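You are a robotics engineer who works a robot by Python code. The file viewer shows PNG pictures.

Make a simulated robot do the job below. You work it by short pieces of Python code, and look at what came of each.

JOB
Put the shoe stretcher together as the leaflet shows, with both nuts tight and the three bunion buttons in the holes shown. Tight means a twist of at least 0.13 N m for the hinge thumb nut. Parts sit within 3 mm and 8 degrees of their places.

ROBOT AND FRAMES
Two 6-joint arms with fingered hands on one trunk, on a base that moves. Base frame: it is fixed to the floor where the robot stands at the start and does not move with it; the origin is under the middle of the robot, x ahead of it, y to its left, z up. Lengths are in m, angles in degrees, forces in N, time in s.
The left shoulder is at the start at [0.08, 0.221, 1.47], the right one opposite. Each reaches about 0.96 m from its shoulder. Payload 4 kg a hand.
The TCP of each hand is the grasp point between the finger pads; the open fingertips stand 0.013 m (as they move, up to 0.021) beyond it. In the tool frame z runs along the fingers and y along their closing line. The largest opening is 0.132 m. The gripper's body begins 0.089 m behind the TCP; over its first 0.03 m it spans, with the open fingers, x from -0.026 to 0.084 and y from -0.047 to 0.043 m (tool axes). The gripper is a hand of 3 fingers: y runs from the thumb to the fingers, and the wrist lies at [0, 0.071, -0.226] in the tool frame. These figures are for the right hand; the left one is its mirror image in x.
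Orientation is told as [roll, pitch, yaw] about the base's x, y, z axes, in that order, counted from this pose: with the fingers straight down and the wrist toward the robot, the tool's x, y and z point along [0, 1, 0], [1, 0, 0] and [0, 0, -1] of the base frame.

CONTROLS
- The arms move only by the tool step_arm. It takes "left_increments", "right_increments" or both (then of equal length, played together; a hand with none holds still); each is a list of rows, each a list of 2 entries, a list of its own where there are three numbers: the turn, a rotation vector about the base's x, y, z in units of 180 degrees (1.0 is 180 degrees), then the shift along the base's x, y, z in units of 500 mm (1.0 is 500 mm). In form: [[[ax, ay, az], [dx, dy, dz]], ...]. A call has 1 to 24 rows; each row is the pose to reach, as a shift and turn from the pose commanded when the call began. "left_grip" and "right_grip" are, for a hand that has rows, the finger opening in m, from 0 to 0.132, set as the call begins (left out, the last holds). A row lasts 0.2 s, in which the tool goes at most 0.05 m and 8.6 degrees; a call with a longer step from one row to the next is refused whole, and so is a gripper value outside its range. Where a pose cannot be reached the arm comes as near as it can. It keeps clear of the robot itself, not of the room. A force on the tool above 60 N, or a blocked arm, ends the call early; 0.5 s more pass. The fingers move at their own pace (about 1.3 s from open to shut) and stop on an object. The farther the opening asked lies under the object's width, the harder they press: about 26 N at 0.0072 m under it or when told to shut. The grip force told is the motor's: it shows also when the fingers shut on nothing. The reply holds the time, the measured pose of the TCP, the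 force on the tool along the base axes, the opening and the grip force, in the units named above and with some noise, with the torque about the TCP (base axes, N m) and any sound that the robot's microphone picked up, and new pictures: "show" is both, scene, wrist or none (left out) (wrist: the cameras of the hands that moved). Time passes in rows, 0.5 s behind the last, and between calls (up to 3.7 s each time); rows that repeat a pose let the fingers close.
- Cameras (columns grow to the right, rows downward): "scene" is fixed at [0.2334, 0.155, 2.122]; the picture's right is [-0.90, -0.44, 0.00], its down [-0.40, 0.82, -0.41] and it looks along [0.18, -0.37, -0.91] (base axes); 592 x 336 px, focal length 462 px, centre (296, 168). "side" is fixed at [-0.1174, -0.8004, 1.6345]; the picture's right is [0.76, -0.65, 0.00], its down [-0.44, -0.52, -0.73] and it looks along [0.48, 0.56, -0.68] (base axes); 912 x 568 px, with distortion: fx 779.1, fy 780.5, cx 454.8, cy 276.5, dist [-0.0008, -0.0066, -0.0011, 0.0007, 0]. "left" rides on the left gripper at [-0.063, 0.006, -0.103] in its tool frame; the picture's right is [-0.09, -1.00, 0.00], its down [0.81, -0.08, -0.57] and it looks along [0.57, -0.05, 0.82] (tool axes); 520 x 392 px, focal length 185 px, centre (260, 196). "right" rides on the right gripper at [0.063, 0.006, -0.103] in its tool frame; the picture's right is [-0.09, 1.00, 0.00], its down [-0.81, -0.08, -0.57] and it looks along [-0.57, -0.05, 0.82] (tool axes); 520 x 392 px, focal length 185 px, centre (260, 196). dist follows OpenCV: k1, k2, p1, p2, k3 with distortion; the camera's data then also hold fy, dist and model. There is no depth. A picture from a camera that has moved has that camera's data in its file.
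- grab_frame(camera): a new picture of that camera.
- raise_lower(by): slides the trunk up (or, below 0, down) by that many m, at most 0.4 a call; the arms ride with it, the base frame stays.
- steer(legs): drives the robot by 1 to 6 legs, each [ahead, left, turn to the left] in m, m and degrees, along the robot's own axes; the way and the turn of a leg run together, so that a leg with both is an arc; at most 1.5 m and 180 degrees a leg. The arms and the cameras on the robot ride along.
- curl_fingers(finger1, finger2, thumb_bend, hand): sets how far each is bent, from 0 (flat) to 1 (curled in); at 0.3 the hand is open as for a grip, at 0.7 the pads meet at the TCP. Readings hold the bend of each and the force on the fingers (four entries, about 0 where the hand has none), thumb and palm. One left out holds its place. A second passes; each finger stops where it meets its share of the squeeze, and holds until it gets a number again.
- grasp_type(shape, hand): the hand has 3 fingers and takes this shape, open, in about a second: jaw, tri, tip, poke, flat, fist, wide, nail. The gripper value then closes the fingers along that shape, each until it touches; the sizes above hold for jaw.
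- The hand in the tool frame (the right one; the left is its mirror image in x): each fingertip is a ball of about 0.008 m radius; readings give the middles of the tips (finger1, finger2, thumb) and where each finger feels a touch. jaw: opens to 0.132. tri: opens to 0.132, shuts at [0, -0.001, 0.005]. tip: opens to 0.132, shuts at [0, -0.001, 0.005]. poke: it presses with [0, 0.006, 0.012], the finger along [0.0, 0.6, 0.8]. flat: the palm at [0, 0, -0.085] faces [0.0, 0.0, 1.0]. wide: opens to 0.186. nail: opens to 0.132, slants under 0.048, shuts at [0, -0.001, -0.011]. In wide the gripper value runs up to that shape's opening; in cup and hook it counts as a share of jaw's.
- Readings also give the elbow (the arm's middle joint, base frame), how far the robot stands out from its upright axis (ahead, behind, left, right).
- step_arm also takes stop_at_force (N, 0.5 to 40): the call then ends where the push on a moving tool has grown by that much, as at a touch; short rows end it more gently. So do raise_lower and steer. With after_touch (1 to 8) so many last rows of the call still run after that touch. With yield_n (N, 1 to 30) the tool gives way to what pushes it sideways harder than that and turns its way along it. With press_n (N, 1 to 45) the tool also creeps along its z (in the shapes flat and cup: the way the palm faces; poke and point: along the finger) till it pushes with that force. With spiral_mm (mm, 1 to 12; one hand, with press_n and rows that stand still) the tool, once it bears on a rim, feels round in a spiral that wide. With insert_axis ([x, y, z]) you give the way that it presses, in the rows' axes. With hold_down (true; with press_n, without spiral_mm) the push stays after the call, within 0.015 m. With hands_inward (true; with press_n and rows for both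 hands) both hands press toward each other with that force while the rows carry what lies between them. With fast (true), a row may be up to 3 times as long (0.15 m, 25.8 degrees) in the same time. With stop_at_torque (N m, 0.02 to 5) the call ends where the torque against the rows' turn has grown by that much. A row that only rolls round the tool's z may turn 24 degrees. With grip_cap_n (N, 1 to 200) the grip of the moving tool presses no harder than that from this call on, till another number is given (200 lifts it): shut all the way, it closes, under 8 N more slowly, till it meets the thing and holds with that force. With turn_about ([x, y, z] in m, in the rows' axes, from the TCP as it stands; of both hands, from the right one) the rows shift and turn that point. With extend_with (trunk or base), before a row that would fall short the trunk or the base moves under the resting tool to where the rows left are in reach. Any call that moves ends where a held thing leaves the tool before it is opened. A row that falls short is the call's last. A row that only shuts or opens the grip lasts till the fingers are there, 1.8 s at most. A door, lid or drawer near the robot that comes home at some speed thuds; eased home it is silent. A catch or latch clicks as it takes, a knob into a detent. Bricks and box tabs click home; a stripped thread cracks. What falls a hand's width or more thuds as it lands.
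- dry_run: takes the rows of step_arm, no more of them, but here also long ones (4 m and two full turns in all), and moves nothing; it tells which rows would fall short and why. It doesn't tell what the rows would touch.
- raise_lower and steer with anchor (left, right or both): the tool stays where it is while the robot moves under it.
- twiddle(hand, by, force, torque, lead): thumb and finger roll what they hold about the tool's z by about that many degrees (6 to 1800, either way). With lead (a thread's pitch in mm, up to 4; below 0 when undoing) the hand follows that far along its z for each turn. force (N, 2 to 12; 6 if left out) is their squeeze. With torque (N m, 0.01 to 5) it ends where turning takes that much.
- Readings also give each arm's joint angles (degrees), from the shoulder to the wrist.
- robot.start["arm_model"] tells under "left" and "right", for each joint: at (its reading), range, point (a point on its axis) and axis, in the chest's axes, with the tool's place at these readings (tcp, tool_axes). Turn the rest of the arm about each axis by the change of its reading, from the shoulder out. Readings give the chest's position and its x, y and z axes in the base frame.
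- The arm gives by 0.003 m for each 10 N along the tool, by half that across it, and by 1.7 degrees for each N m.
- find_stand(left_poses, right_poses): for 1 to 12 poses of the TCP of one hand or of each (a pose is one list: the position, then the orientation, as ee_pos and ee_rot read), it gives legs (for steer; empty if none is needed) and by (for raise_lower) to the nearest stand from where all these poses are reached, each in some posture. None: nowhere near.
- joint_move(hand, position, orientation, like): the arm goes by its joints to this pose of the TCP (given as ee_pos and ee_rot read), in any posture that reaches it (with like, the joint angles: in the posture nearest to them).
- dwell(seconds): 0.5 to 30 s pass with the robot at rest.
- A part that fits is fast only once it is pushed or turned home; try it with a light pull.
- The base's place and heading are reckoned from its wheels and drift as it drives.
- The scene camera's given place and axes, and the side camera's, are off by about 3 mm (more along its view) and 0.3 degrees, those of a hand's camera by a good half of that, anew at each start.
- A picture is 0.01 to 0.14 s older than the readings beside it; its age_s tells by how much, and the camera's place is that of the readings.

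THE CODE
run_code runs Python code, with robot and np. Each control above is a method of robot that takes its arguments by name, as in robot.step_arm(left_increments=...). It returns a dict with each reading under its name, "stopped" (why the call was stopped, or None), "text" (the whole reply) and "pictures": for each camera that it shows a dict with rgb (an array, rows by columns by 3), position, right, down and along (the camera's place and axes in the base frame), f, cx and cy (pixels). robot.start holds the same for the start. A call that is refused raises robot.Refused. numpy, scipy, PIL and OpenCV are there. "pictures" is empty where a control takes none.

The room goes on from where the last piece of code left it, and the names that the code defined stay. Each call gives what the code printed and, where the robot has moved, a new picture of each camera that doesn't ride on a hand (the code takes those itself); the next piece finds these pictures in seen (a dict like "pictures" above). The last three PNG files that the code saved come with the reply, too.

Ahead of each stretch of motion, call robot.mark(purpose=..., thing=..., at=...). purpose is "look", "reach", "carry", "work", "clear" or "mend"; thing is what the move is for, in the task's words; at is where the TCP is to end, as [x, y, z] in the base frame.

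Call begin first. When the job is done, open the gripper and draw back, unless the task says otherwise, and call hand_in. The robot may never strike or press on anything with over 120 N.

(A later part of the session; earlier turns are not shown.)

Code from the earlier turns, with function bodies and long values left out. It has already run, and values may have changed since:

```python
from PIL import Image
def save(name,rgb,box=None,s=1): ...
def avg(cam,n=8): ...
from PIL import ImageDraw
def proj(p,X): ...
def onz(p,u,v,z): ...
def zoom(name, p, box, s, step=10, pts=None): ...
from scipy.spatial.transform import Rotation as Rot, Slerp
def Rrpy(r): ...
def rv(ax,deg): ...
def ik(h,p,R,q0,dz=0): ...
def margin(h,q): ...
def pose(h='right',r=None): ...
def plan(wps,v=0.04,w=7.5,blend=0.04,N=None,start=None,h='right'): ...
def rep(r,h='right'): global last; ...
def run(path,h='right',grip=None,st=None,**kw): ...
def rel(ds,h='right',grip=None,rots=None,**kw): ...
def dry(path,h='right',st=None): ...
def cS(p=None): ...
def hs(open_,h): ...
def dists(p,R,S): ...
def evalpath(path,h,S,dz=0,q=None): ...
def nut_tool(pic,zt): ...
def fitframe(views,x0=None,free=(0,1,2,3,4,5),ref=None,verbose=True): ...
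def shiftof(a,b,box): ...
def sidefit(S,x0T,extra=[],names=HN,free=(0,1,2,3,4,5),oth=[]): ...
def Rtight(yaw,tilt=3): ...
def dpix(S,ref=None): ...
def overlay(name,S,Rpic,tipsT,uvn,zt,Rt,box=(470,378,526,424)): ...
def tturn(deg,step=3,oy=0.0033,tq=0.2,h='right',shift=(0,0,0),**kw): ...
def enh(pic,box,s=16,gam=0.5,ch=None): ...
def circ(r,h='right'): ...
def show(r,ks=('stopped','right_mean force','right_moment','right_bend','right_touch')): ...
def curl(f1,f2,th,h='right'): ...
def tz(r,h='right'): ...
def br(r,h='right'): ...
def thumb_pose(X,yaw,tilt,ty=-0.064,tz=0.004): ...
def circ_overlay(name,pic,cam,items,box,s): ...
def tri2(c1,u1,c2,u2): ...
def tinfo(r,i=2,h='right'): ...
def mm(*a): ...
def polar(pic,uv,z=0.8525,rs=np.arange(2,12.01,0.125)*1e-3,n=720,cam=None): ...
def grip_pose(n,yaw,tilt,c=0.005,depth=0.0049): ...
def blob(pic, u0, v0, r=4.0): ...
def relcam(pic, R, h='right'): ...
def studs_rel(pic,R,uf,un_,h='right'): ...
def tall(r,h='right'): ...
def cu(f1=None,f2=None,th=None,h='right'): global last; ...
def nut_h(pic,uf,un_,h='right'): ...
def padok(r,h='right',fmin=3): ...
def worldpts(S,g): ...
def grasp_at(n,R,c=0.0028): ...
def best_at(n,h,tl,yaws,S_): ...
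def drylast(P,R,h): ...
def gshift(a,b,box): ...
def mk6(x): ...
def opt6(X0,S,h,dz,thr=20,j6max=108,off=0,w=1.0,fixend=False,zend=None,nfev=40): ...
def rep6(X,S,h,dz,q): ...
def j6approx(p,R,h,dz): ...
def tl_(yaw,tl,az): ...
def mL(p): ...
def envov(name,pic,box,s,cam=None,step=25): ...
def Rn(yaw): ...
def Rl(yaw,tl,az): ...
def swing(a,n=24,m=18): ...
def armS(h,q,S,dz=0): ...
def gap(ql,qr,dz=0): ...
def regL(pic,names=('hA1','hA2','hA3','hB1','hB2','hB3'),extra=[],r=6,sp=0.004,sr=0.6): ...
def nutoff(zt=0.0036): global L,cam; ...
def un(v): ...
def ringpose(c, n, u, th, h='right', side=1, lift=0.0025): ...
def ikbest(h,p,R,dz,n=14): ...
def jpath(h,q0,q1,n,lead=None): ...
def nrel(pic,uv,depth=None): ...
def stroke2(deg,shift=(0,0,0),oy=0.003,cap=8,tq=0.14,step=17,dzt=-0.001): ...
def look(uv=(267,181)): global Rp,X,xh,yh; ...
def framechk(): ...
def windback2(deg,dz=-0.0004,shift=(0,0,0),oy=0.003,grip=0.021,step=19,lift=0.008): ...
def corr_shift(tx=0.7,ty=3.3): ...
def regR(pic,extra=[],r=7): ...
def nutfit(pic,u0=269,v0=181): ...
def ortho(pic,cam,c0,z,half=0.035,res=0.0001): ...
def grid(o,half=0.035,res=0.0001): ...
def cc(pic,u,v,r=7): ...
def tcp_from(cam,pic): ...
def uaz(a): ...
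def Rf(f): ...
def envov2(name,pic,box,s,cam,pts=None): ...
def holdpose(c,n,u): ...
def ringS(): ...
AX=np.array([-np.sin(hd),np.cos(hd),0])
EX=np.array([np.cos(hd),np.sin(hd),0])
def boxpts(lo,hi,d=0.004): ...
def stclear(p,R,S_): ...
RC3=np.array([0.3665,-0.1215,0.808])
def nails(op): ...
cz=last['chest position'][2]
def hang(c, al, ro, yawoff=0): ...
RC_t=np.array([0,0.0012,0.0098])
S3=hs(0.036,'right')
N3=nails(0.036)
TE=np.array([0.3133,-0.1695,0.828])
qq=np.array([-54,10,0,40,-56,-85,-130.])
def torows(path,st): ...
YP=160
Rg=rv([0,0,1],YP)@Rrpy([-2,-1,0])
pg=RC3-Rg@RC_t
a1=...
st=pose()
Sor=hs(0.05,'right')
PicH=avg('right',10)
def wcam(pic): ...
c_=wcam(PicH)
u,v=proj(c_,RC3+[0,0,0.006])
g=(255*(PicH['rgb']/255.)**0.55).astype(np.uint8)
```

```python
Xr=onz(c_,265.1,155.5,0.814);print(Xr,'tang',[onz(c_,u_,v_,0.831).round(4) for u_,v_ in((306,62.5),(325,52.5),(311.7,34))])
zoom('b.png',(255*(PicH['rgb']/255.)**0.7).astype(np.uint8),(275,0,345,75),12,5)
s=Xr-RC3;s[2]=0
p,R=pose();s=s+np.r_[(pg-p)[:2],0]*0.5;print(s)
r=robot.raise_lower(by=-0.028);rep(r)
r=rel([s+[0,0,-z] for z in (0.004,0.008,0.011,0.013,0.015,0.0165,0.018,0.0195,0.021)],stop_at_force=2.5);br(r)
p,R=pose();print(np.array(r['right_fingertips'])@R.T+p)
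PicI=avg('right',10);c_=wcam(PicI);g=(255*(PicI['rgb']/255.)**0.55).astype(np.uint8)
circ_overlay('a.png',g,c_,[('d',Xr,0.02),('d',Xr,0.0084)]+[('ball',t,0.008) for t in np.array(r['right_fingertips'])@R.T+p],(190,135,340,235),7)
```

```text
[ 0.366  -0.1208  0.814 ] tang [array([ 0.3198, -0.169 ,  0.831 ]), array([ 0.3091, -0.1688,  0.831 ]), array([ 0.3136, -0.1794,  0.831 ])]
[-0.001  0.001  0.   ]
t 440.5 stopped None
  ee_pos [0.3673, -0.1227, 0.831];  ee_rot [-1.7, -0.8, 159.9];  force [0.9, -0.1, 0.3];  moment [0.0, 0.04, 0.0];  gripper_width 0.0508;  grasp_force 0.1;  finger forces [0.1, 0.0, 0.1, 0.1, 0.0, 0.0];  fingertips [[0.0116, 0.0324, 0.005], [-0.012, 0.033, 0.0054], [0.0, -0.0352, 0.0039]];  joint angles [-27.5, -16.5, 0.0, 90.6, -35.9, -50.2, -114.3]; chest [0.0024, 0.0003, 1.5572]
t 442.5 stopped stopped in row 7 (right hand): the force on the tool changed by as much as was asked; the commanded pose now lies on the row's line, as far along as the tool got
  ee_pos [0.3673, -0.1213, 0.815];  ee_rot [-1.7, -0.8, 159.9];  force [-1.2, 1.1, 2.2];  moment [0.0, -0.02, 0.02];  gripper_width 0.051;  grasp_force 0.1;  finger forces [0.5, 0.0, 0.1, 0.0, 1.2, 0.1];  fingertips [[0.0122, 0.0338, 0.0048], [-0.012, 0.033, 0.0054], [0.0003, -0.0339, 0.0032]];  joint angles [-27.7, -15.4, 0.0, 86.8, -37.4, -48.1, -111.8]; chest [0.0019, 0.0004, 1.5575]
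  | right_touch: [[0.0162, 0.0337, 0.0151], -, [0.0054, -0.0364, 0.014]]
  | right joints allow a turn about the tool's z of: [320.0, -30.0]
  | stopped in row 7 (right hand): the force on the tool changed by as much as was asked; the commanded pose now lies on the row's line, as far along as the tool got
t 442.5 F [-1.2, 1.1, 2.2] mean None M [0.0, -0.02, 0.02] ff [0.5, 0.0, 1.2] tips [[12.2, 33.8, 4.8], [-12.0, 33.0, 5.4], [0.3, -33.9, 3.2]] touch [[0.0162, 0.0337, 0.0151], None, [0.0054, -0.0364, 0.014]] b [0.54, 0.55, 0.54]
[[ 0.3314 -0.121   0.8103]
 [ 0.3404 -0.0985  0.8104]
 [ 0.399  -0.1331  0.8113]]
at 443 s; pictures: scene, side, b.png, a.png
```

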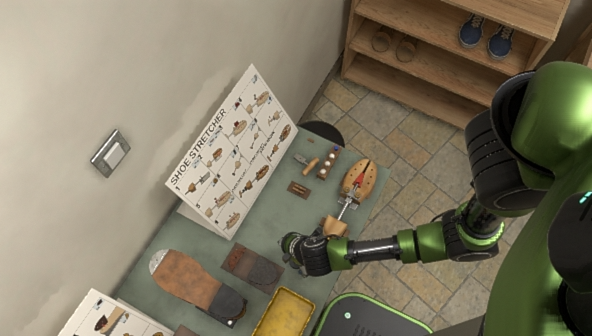

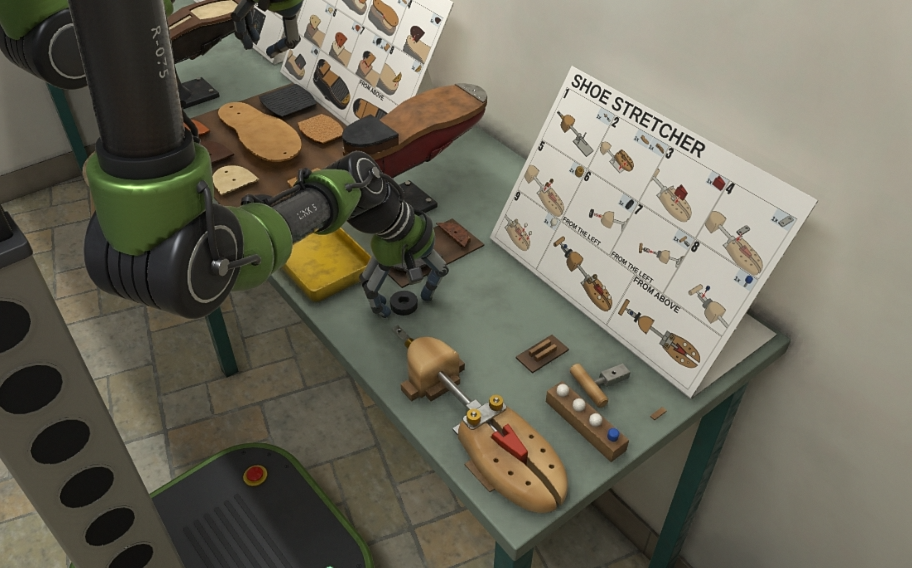

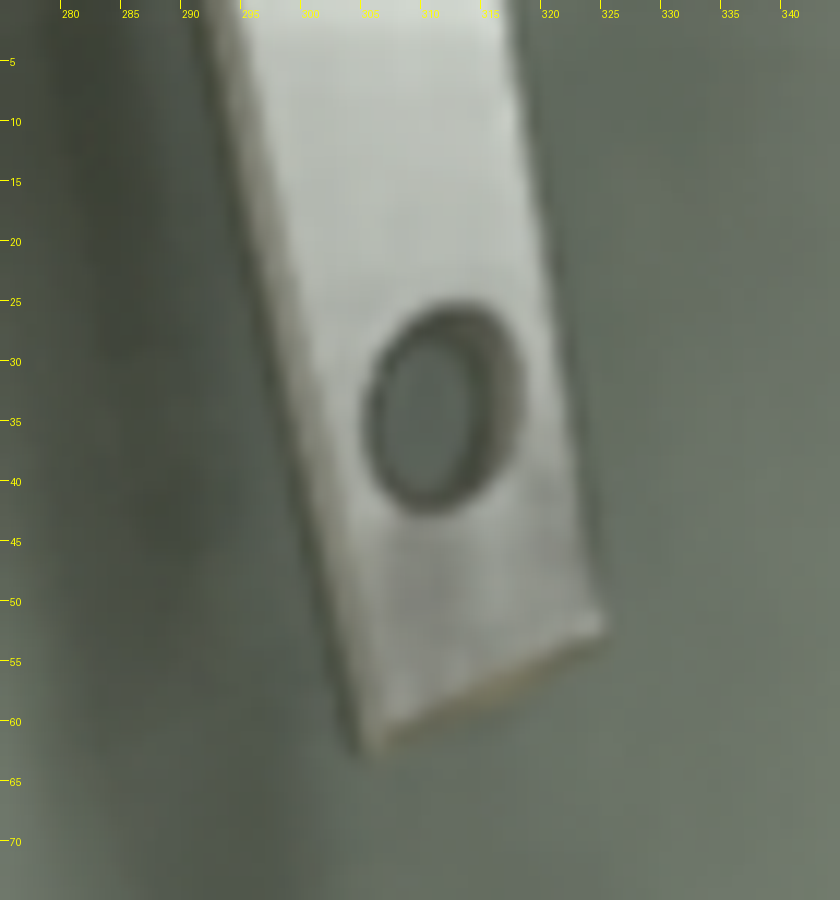

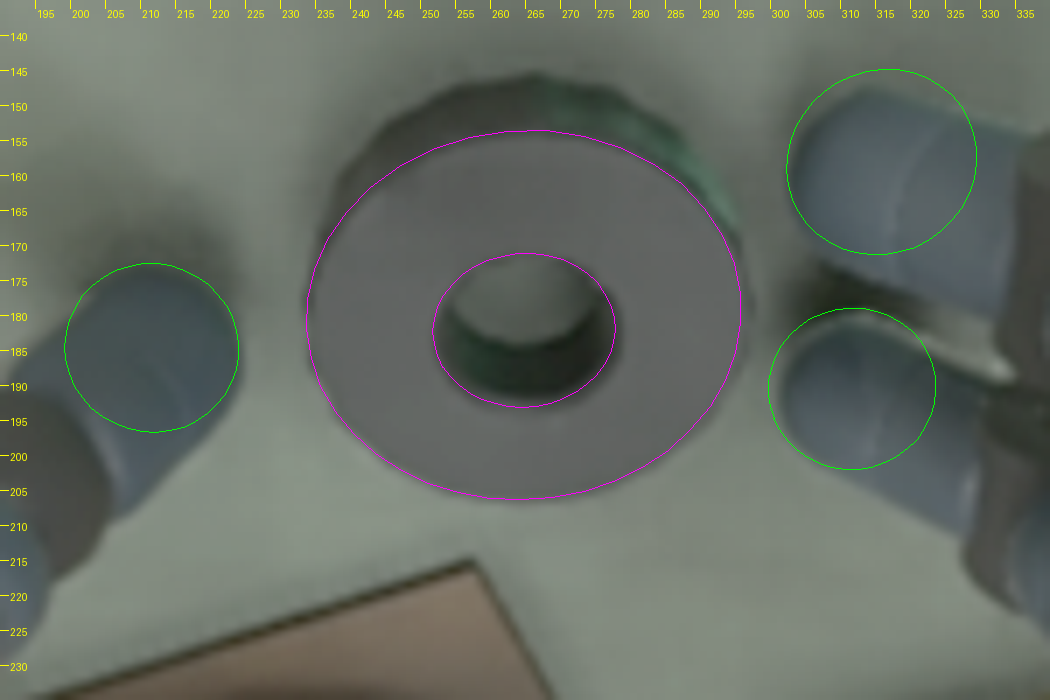

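```python
r=rel([[0,0,0]]*5,grip=0.02,grip_cap_n=11,press_n=1.5);br(r);tall(r);ok=padok(r,fmin=2);print(ok)
PicJ=avg('right',10);p,R=pose();PJ=(p,R)
g=(255*(PicJ['rgb']/255.)**0.55).astype(np.uint8);zoom('a.png',g,(190,135,340,235),7,5)
```

```text
t 443.7 stopped None
  ee_pos [0.3671, -0.1214, 0.8152];  ee_rot [-1.7, -0.8, 159.9];  force [-0.8, 0.4, -0.9];  moment [0.01, -0.02, -0.05];  gripper_width 0.036;  grasp_force 11.3;  finger forces [5.6, 5.3, 0.0, 0.0, 10.3, 0.0];  fingertips [[0.0122, 0.0252, 0.0051], [-0.0116, 0.0267, 0.0054], [0.0001, -0.026, 0.0026]];  joint angles [-27.9, -15.5, 0.0, 86.8, -37.4, -48.2, -111.7]; chest [0.0019, 0.0002, 1.5575]
  | left_mean force: [-0.03, -0.22, 0.04]
  | right_mean force: [-0.08, -0.08, 1.4]
  | right_touch: [[0.0099, 0.0203, 0.0043], [-0.0091, 0.0197, 0.005], [-0.0008, -0.0188, 0.004]]
  | right joints allow a turn about the tool's z of: [320.0, -30.0]
t 443.7 F [-0.8, 0.4, -0.9] mean [-0.08, -0.08, 1.4] M [0.01, -0.02, -0.05] ff [5.6, 5.3, 10.3] tips [[12.2, 25.2, 5.1], [-11.6, 26.7, 5.4], [0.1, -26.0, 2.6]] touch [[0.0099, 0.0203, 0.0043], [-0.0091, 0.0197, 0.005], [-0.0008, -0.0188, 0.004]] b [0.6, 0.59, 0.59]
   0 ball depth 5.1 touch depth 4.3 dist 5.5
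   1 ball depth 4.7 touch depth 4.5 dist 7.4
   2 ball depth 3.0 touch depth 4.2 dist 7.4
   circ (array([-0.0013,  0.0013]), 0.0274)
True
at 444 s; pictures: scene, side, a.png
```

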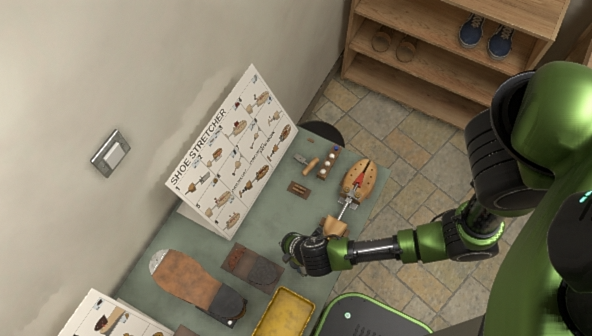

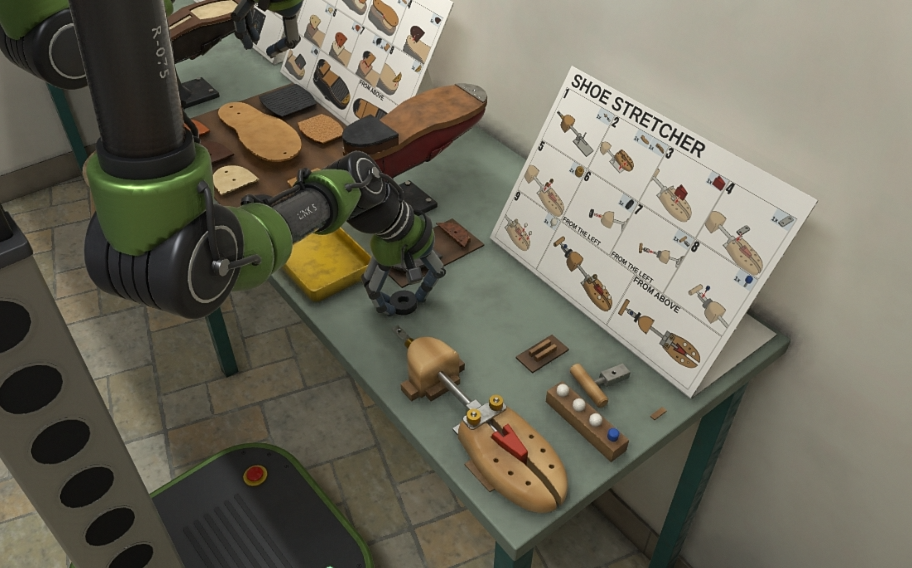

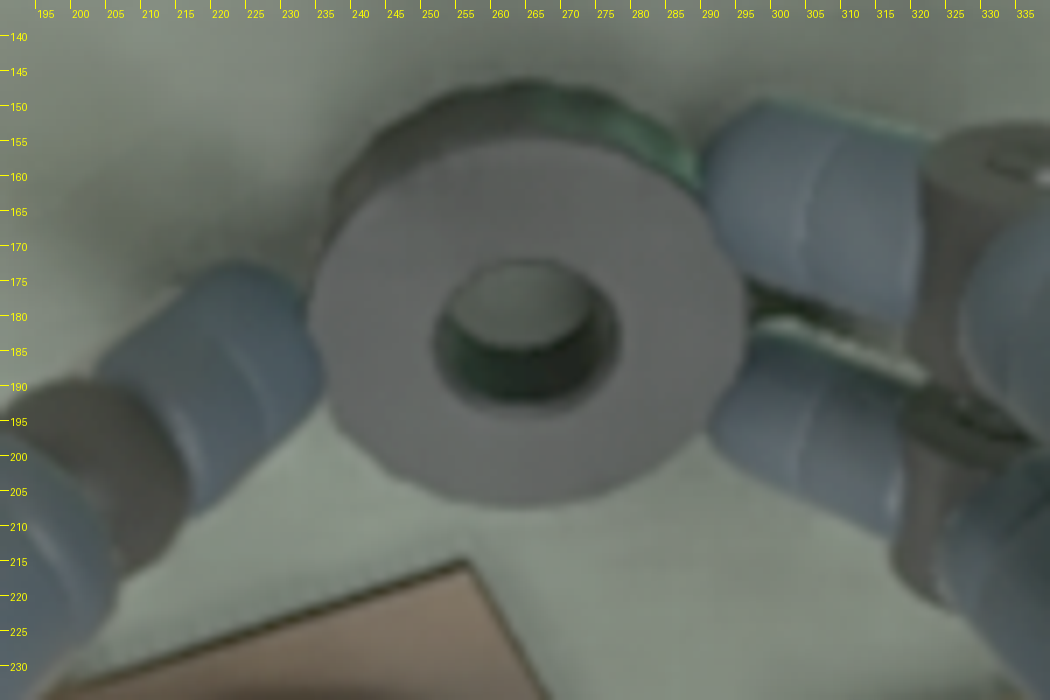

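```python
p,R=pose();c_=relcam(PicJ,R)
top=onz(c_,265.2,183.2,-0.0015);RT_top=R.T@top;RING_n=R.T@np.array([0,0,1.]);RC_t=RT_top-0.006*RING_n;print(RT_top*1e3,RC_t*1e3,RING_n)
TE=np.array([0.3140,-0.169,0.828])
def ringS():
    e1=un(np.cross(RING_n,[0,1,0]));e2=np.cross(RING_n,e1);return np.array([np.r_[RC_t+k*RING_n+0.02*(np.cos(a)*e1+np.sin(a)*e2),0.0005] for a in np.linspace(0,6.28,24) for k in(-0.006,0.006)])
Sring=np.vstack([S3,N3,ringS()])
def hp(c,al,ro,yo=0): return hang(np.array(c),al,ro,yo)
cA=TE+AX*0.017+[0,0,0.002]
W=[(p+[0,0,0.012],R),hp([0.35,-0.128,0.83],68,3,-10),hp([0.325,-0.143,0.832],42,9,-3),hp(cA,28,12)]
path=plan(W,v=0.015,w=6,blend=0.012)
qs=evalpath(path,'right',Sring);cl=[tuple(np.round(stclear(a,b,Sring)).astype(int).tolist()) for a,b in path];print(cl);d_=dry(path);print(d_)
```

```text
[-0.7608  1.5501  1.545 ] [-0.5828  1.4664  7.5418] [-0.0297  0.014  -0.9995]
n 14 margin [51, 52, 53, 51, 47, 43, 40, 38, 36, 34, 32, 31, 31, 31]
 clear [18, 22, 26, 30, 34, 38, 38, 38, 36, 34, 30, 22, 14, 10] arm 65
[(41, 4), (39, 10), (36, 11), (33, 13), (30, 13), (26, 13), (23, 12), (20, 11), (16, 11), (14, 10), (13, 9), (12, 8), (12, 7), (11, 7)]
every row is in reach
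at 444 s; pictures: scene, side
```

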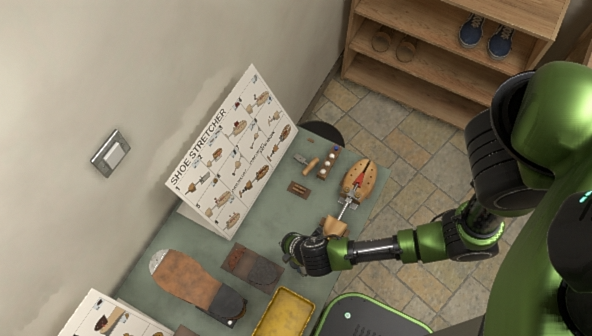

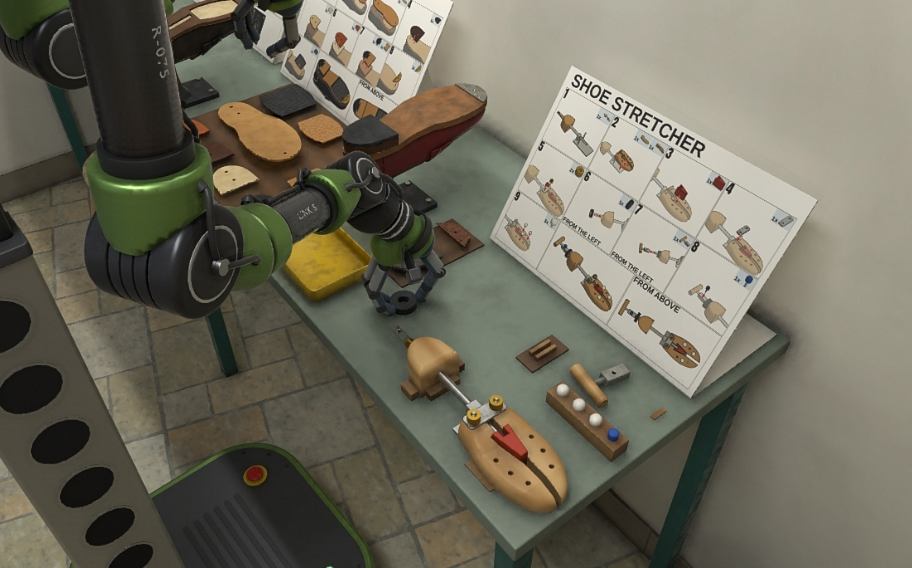

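```python
robot.mark(purpose='carry',thing='black ring',at=path[-1][0].round(4).tolist())
r=run(path,stop_at_force=4);br(r)
PicK=avg('right',12);g=(255*(PicK['rgb']/255.)**0.6).astype(np.uint8);save('a.png',g,None,2)
SK=avg('side',8);zoom('b.png',(255*(SK['rgb']/255.)**0.7).astype(np.uint8),(290,210,450,360),6,10)
```

```text
t 447.1 stopped None
  ee_pos [0.3161, -0.1463, 0.833];  ee_rot [61.9, -12.1, 176.8];  force [0.0, -0.9, -0.2];  moment [-0.02, 0.01, 0.01];  gripper_width 0.0358;  grasp_force 11.0;  finger forces [5.4, 5.3, 0.1, 0.1, 10.3, 0.0];  fingertips [[0.0122, 0.0252, 0.0051], [-0.0116, 0.0267, 0.0054], [0.0001, -0.026, 0.0026]];  joint angles [-54.1, 8.7, 0.0, 43.3, -56.4, -85.0, -129.9]; chest [0.0015, 0.0006, 1.5582]
  | right_touch: [[0.0097, 0.0197, 0.0047], [-0.0094, 0.0195, 0.0051], [-0.0014, -0.0197, 0.004]]
  | right joints allow a turn about the tool's z of: [20.0, -30.0]
t 447.1 F [0.0, -0.9, -0.2] mean None M [-0.02, 0.01, 0.01] ff [5.4, 5.3, 10.3] tips [[12.2, 25.2, 5.1], [-11.6, 26.7, 5.4], [0.1, -26.0, 2.6]] touch [[0.0097, 0.0197, 0.0047], [-0.0094, 0.0195, 0.0051], [-0.0014, -0.0197, 0.004]] b [0.6, 0.59, 0.59]
at 447 s; pictures: scene, side, a.png, b.png
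```

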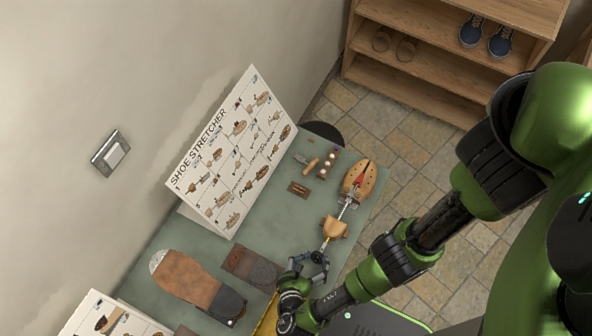

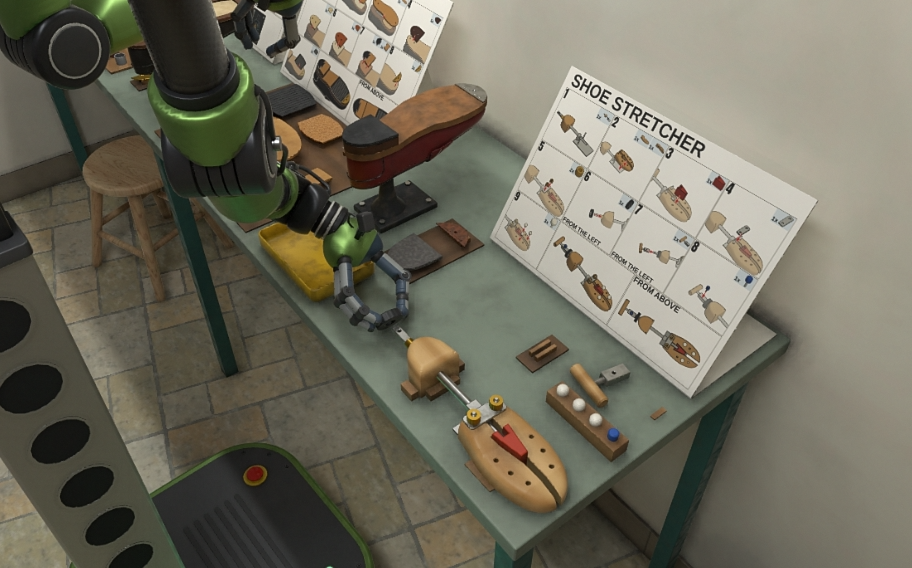

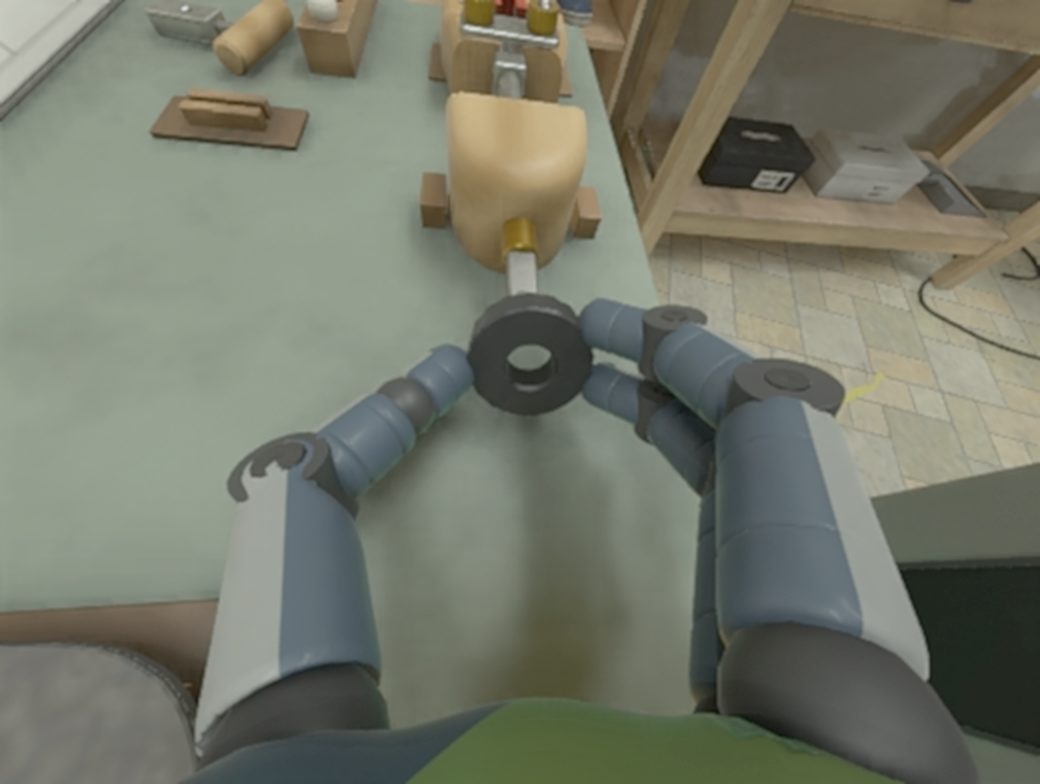

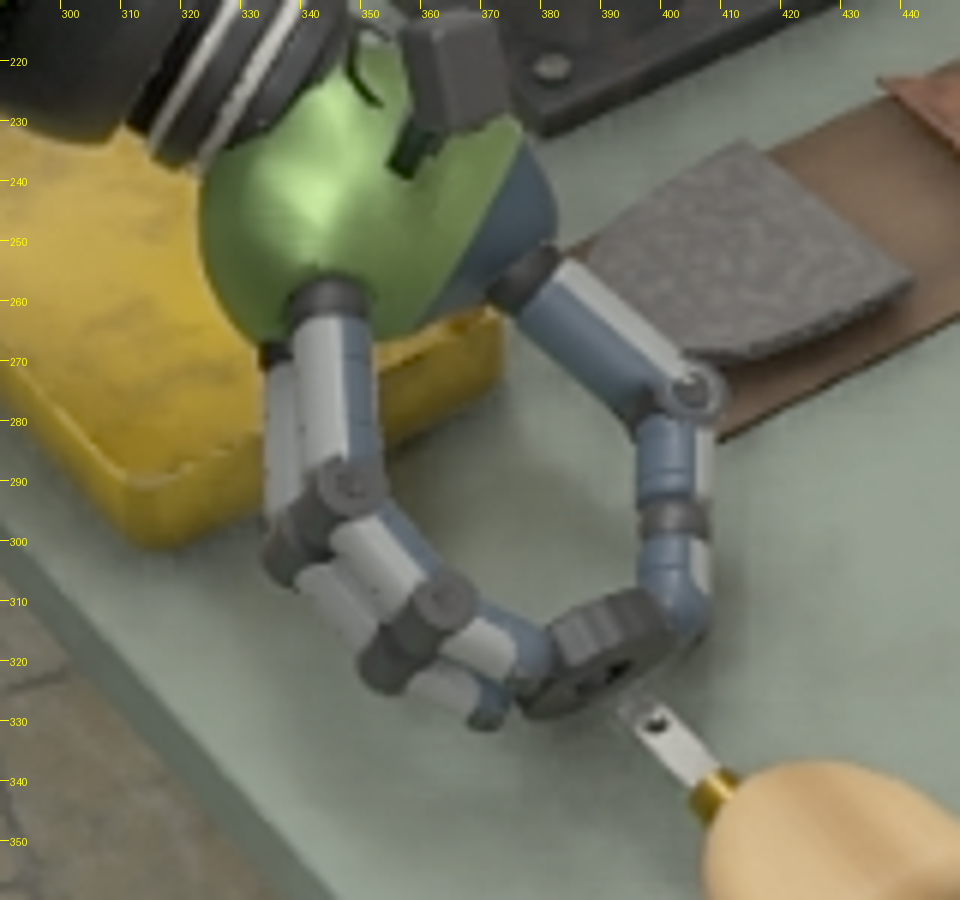

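```python
def lines(name,pic,cam,polys,box,s,gam=0.6):
    g=(255*(pic['rgb']/255.)**gam).astype(np.uint8);zoom(name,g,box,s,step=5);im=Image.open(name);d=ImageDraw.Draw(im)
    for P_,col in polys: d.line([tuple((u-np.array(box[:2]))*s) for u in np.atleast_2d(proj(cam,np.array(P_)))],fill=col)
    im.save(name)
def circ3(c,n,r): e1=un(np.cross(n,[1,0,0.01]));e2=np.cross(n,e1);return [c+r*(np.cos(a)*e1+np.sin(a)*e2) for a in np.linspace(0,6.29,48)]
EZ=np.array([0,0,1.])
def tangpolys(T_):
    top=[T_+EX*a-AX*b+EZ*0.003 for a,b in((-0.0053,0.033),(-0.0053,0),(0.0053,0),(0.0053,0.033))]
    end=[T_+EX*a+EZ*b for a,b in((-0.0053,0.003),(-0.0053,-0.003),(0.0053,-0.003),(0.0053,0.003))]
    return [(top,(255,0,255)),(end,(255,0,255)),(circ3(T_-AX*0.0105+EZ*0.003,EZ,0.0033),(255,0,255)),(circ3(T_-AX*0.033,AX,0.007),(255,255,0)),(circ3(T_-AX*0.050,AX,0.007),(255,255,0))]
def ringpolys(c,n): return [(circ3(c+k*n,n,r_),(0,255,0) if k>0 else (0,255,255)) for k in(0.006,-0.006) for r_ in(0.02,0.008)]
p,R=pose();cw=wcam(PicK);rc=p+R@RC_t;rn=R@RING_n
print('ring rel tang (ex,ax,z)',np.round([(rc-TE)@EX*1e3,(rc-TE)@AX*1e3,(rc-TE)[2]*1e3],1),'axis',np.degrees([np.arcsin(rn@EX),np.arcsin(rn[2])]).round(1))
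lines('a.png',PicK,cw,tangpolys(TE)+ringpolys(rc,rn),(225,100,305,215),9)
lines('b.png',SK,cS(SK),tangpolys(TE)+ringpolys(rc,rn),(370,302,420,352),18)
```

```text
ring rel tang (ex,ax,z) [-1.4 16.4  1.3] axis [ 4.6 26. ]
at 447 s; pictures: a.png, b.png
```

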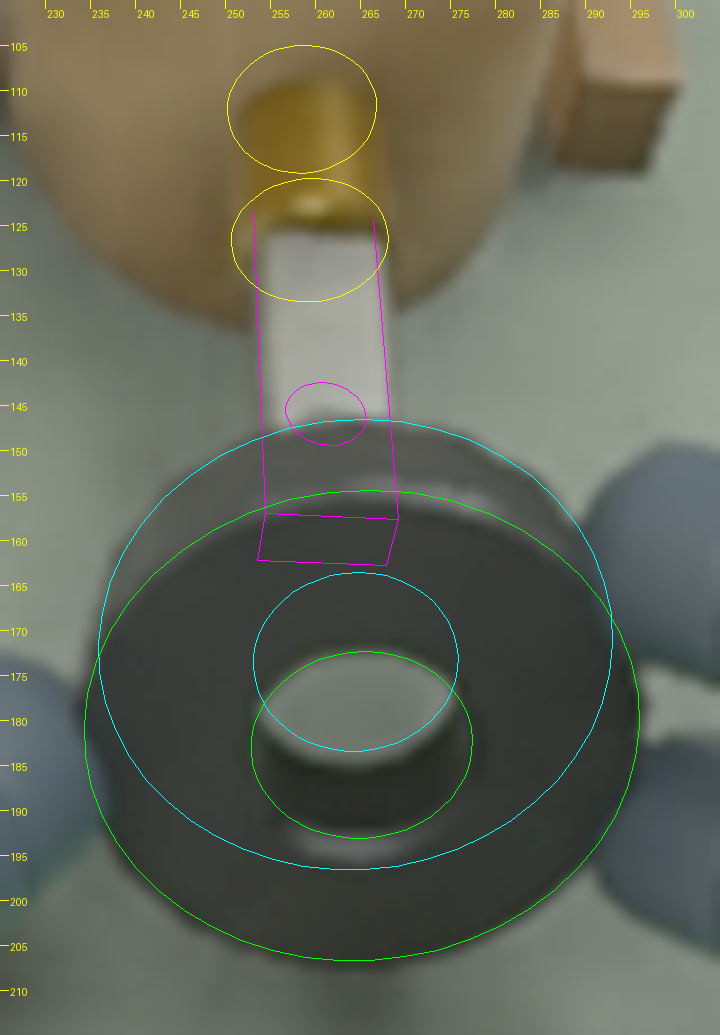

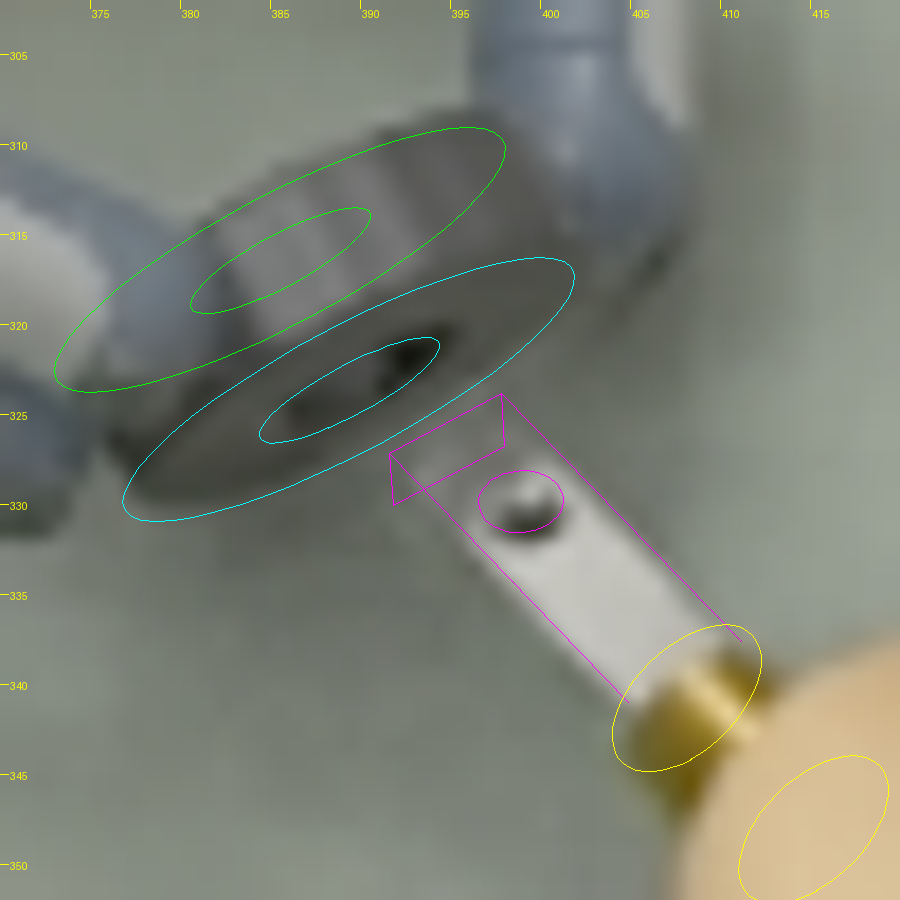

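```python
p,R=pose();piv=R@RC_t
S_=[(13,1.8,0.6,0.0),(8,1.5,1,0.3),(4,1.1,1,0.7),(0,0.5,1,1.1),(-4,0.1,1,1.5),(-8,0,1,1.8),(-12,0,1,2.0)]
ds=[EX*0.0006*k+AX*(s-16.3)*1e-3+EZ*(z-3.3)*1e-3 for s,z,k,a in S_]
rots=[(Rot.from_rotvec(np.radians(4.5*k)*EZ)*Rot.from_rotvec(np.radians(-a)*EX)).as_rotvec()*180/np.pi for s,z,k,a in S_]
for d_,ro_ in zip(ds,rots):
    R2=Rot.from_rotvec(np.radians(ro_)).as_matrix()@R;p2=p+piv+d_-R2@RC_t+[0,0,0.002];print(np.degrees(np.arcsin((R2@RING_n)@np.c_[EX,EZ])).round(1),round(dists(p2,R2,S3)[3]*1e3),end='; ')
robot.mark(purpose='carry',thing='black ring',at=(p+ds[-1]).round(4).tolist())
r=rel(ds,rots=rots,turn_about=piv.tolist(),stop_at_force=2.5);br(r)
PicK=avg('right',12);SK=avg('side',8)
p,R=pose();cw=wcam(PicK);rc=p+R@RC_t;rn=R@RING_n
print('ring rel tang (ex,ax,z)',np.round([(rc-TE)@EX*1e3,(rc-TE)@AX*1e3,(rc-TE)[2]*1e3],1),'axis',np.degrees([np.arcsin(rn@EX),np.arcsin(rn[2])]).round(1))
lines('a.png',PicK,cw,tangpolys(TE)+ringpolys(rc,rn),(225,110,305,225),9)
lines('b.png',SK,cS(SK),tangpolys(TE)+ringpolys(rc,rn),(375,308,425,358),18)
```

```text
[ 2.2 26. ] 10; [ 0.6 25.7] 9; [ 0.5 25.3] 8; [ 0.5 24.9] 8; [ 0.5 24.5] 9; [ 0.5 24.2] 10; [ 0.5 24. ] 11; t 449.2 stopped stopped in row 7 (right hand): the force on the tool changed by as much as was asked; the commanded pose now lies on the row's line, as far along as the tool got
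  ee_pos [0.3144, -0.1704, 0.8297];  ee_rot [63.9, -12.3, -179.0];  force [-0.1, -0.5, -1.6];  moment [0.01, -0.02, -0.01];  gripper_width 0.0353;  grasp_force 11.2;  finger forces [4.7, 4.9, 0.0, 0.1, 9.1, 0.0];  fingertips [[0.0122, 0.0233, 0.005], [-0.0121, 0.0242, 0.0036], [-0.0005, -0.0236, 0.0033]];  joint angles [-54.1, 5.1, 0.0, 45.5, -59.9, -82.6, -131.7]; chest [0.0021, 0.0002, 1.56]
  | right_touch: [[0.009, 0.019, 0.0049], [-0.0088, 0.0202, 0.0043], [-0.0009, -0.0184, 0.0028]]
  | right joints allow a turn about the tool's z of: [20.0, -30.0]
  | stopped in row 7 (right hand): the force on the tool changed by as much as was asked; the commanded pose now lies on the row's line, as far along as the tool got
t 449.2 F [-0.1, -0.5, -1.6] mean None M [0.01, -0.02, -0.01] ff [4.7, 4.9, 9.1] tips [[12.2, 23.3, 5.0], [-12.1, 24.2, 3.6], [-0.5, -23.6, 3.3]] touch [[0.009, 0.019, 0.0049], [-0.0088, 0.0202, 0.0043], [-0.0009, -0.0184, 0.0028]] b [0.61, 0.6, 0.59]
ring rel tang (ex,ax,z) [-1.3 -8.  -1.7] axis [ 0.5 24. ]
at 449 s; pictures: scene, side, a.png, b.png
```

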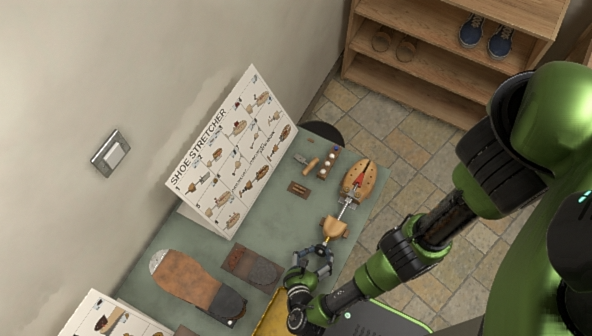

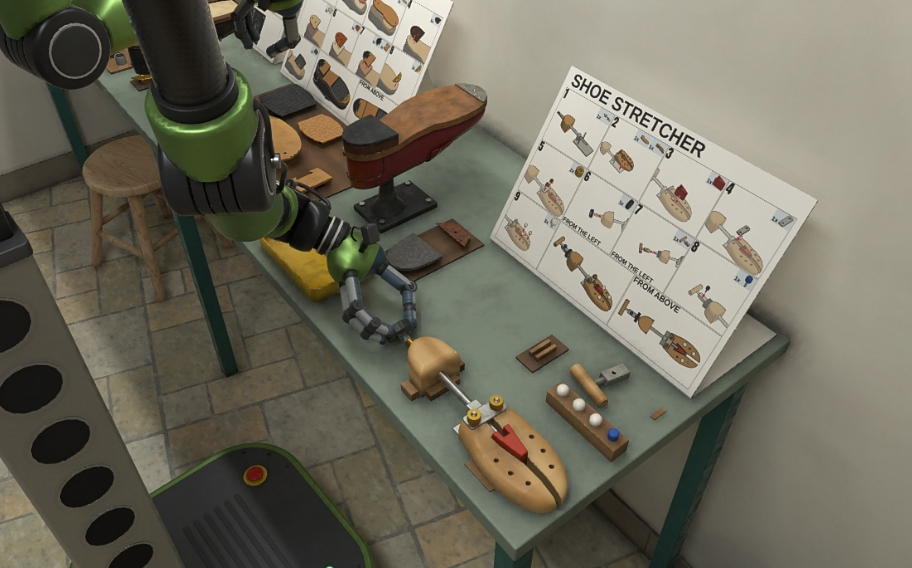

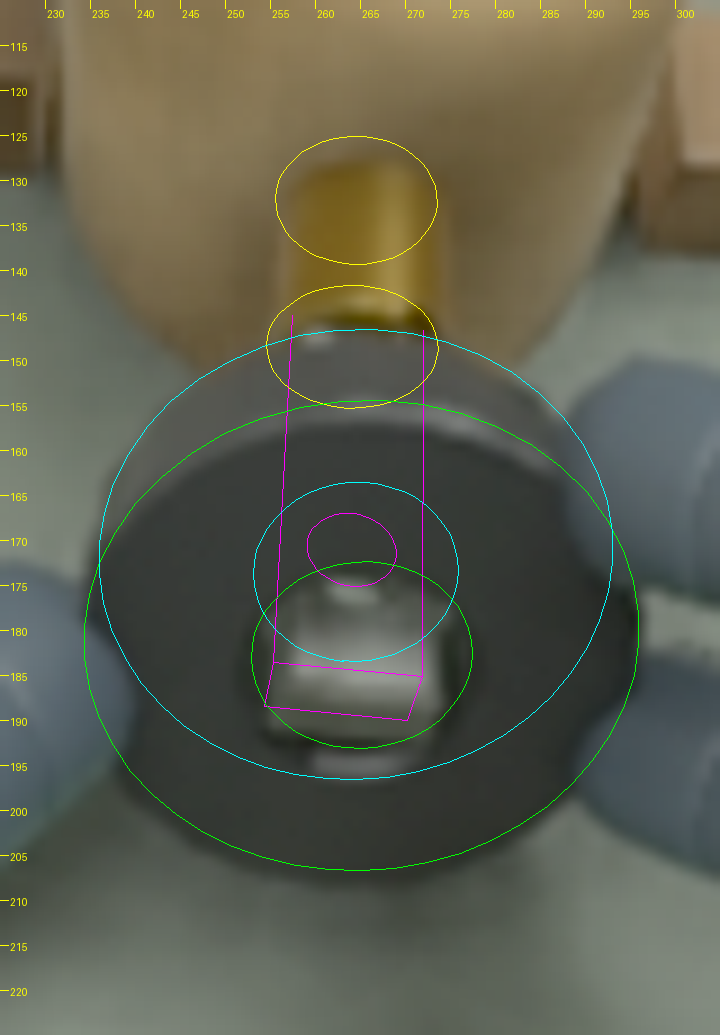

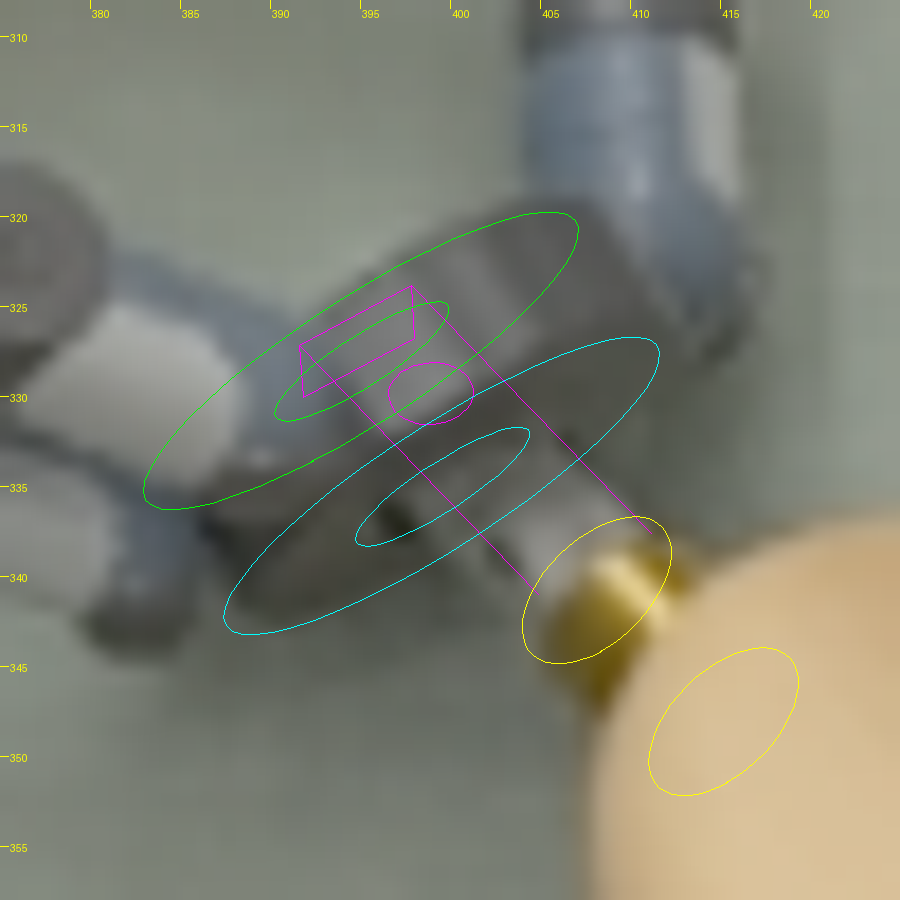

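```python
p,R=pose();piv=R@RC_t
ds=[AX*(-s)*1e-3+EZ*z*1e-3 for s,z in((1,-0.7),(4,-0.9),(7,-1.0),(9.5,-1.0))]
r=rel(ds,rots=[-EX*a for a in(0.7,1.4,2,2.3)],turn_about=piv.tolist(),stop_at_force=4);br(r)
def ringview():
    global PicK,SK
    PicK=avg('right',12);SK=avg('side',8)
    p,R=pose();cw=wcam(PicK);rc=p+R@RC_t;rn=R@RING_n
    print('ring rel tang (ex,ax,z)',np.round([(rc-TE)@EX*1e3,(rc-TE)@AX*1e3,(rc-TE)[2]*1e3],1),'axis',np.degrees([np.arcsin(rn@EX),np.arcsin(rn[2])]).round(1))
    lines('a.png',PicK,cw,tangpolys(TE)+ringpolys(rc,rn),(215,110,315,225),9)
    lines('b.png',SK,cS(SK),tangpolys(TE)+ringpolys(rc,rn),(375,308,425,358),18)
ringview();S=framechk()
```

```text
t 450.5 stopped None
  ee_pos [0.3154, -0.1768, 0.8273];  ee_rot [66.2, -12.2, -179.5];  force [0.3, -0.5, 0.3];  moment [-0.01, 0.0, -0.04];  gripper_width 0.0353;  grasp_force 11.2;  finger forces [5.2, 4.5, 0.1, 0.0, 9.1, 0.0];  fingertips [[0.0122, 0.0233, 0.005], [-0.0121, 0.0242, 0.0036], [-0.0005, -0.0236, 0.0033]];  joint angles [-53.7, 6.3, 0.0, 41.5, -61.5, -82.7, -130.6]; chest [0.0019, 0.0007, 1.56]
  | right_touch: [[0.0104, 0.019, 0.0052], [-0.0095, 0.0209, 0.0045], [-0.0003, -0.0184, 0.0026]]
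  | right joints allow a turn about the tool's z of: [20.0, -30.0]
t 450.5 F [0.3, -0.5, 0.3] mean None M [-0.01, 0.0, -0.04] ff [5.2, 4.5, 9.1] tips [[12.2, 23.3, 5.0], [-12.1, 24.2, 3.6], [-0.5, -23.6, 3.3]] touch [[0.0104, 0.019, 0.0052], [-0.0095, 0.0209, 0.0045], [-0.0003, -0.0184, 0.0026]] b [0.61, 0.6, 0.59]
ring rel tang (ex,ax,z) [  0.1 -14.5  -3.9] axis [ 0.4 21.8]
{'tang': [-10.2, -10.5], 'hA1': [-0.5, -0.3], 'hA2': [-0.9, -0.3], 'hA3': [-1.1, -0.6], 'hB1': [-0.7, -0.6], 'hB2': [-0.9, -0.7], 'hB3': [-1.4, -0.8]}
at 451 s; pictures: scene, side, a.png, b.png
```

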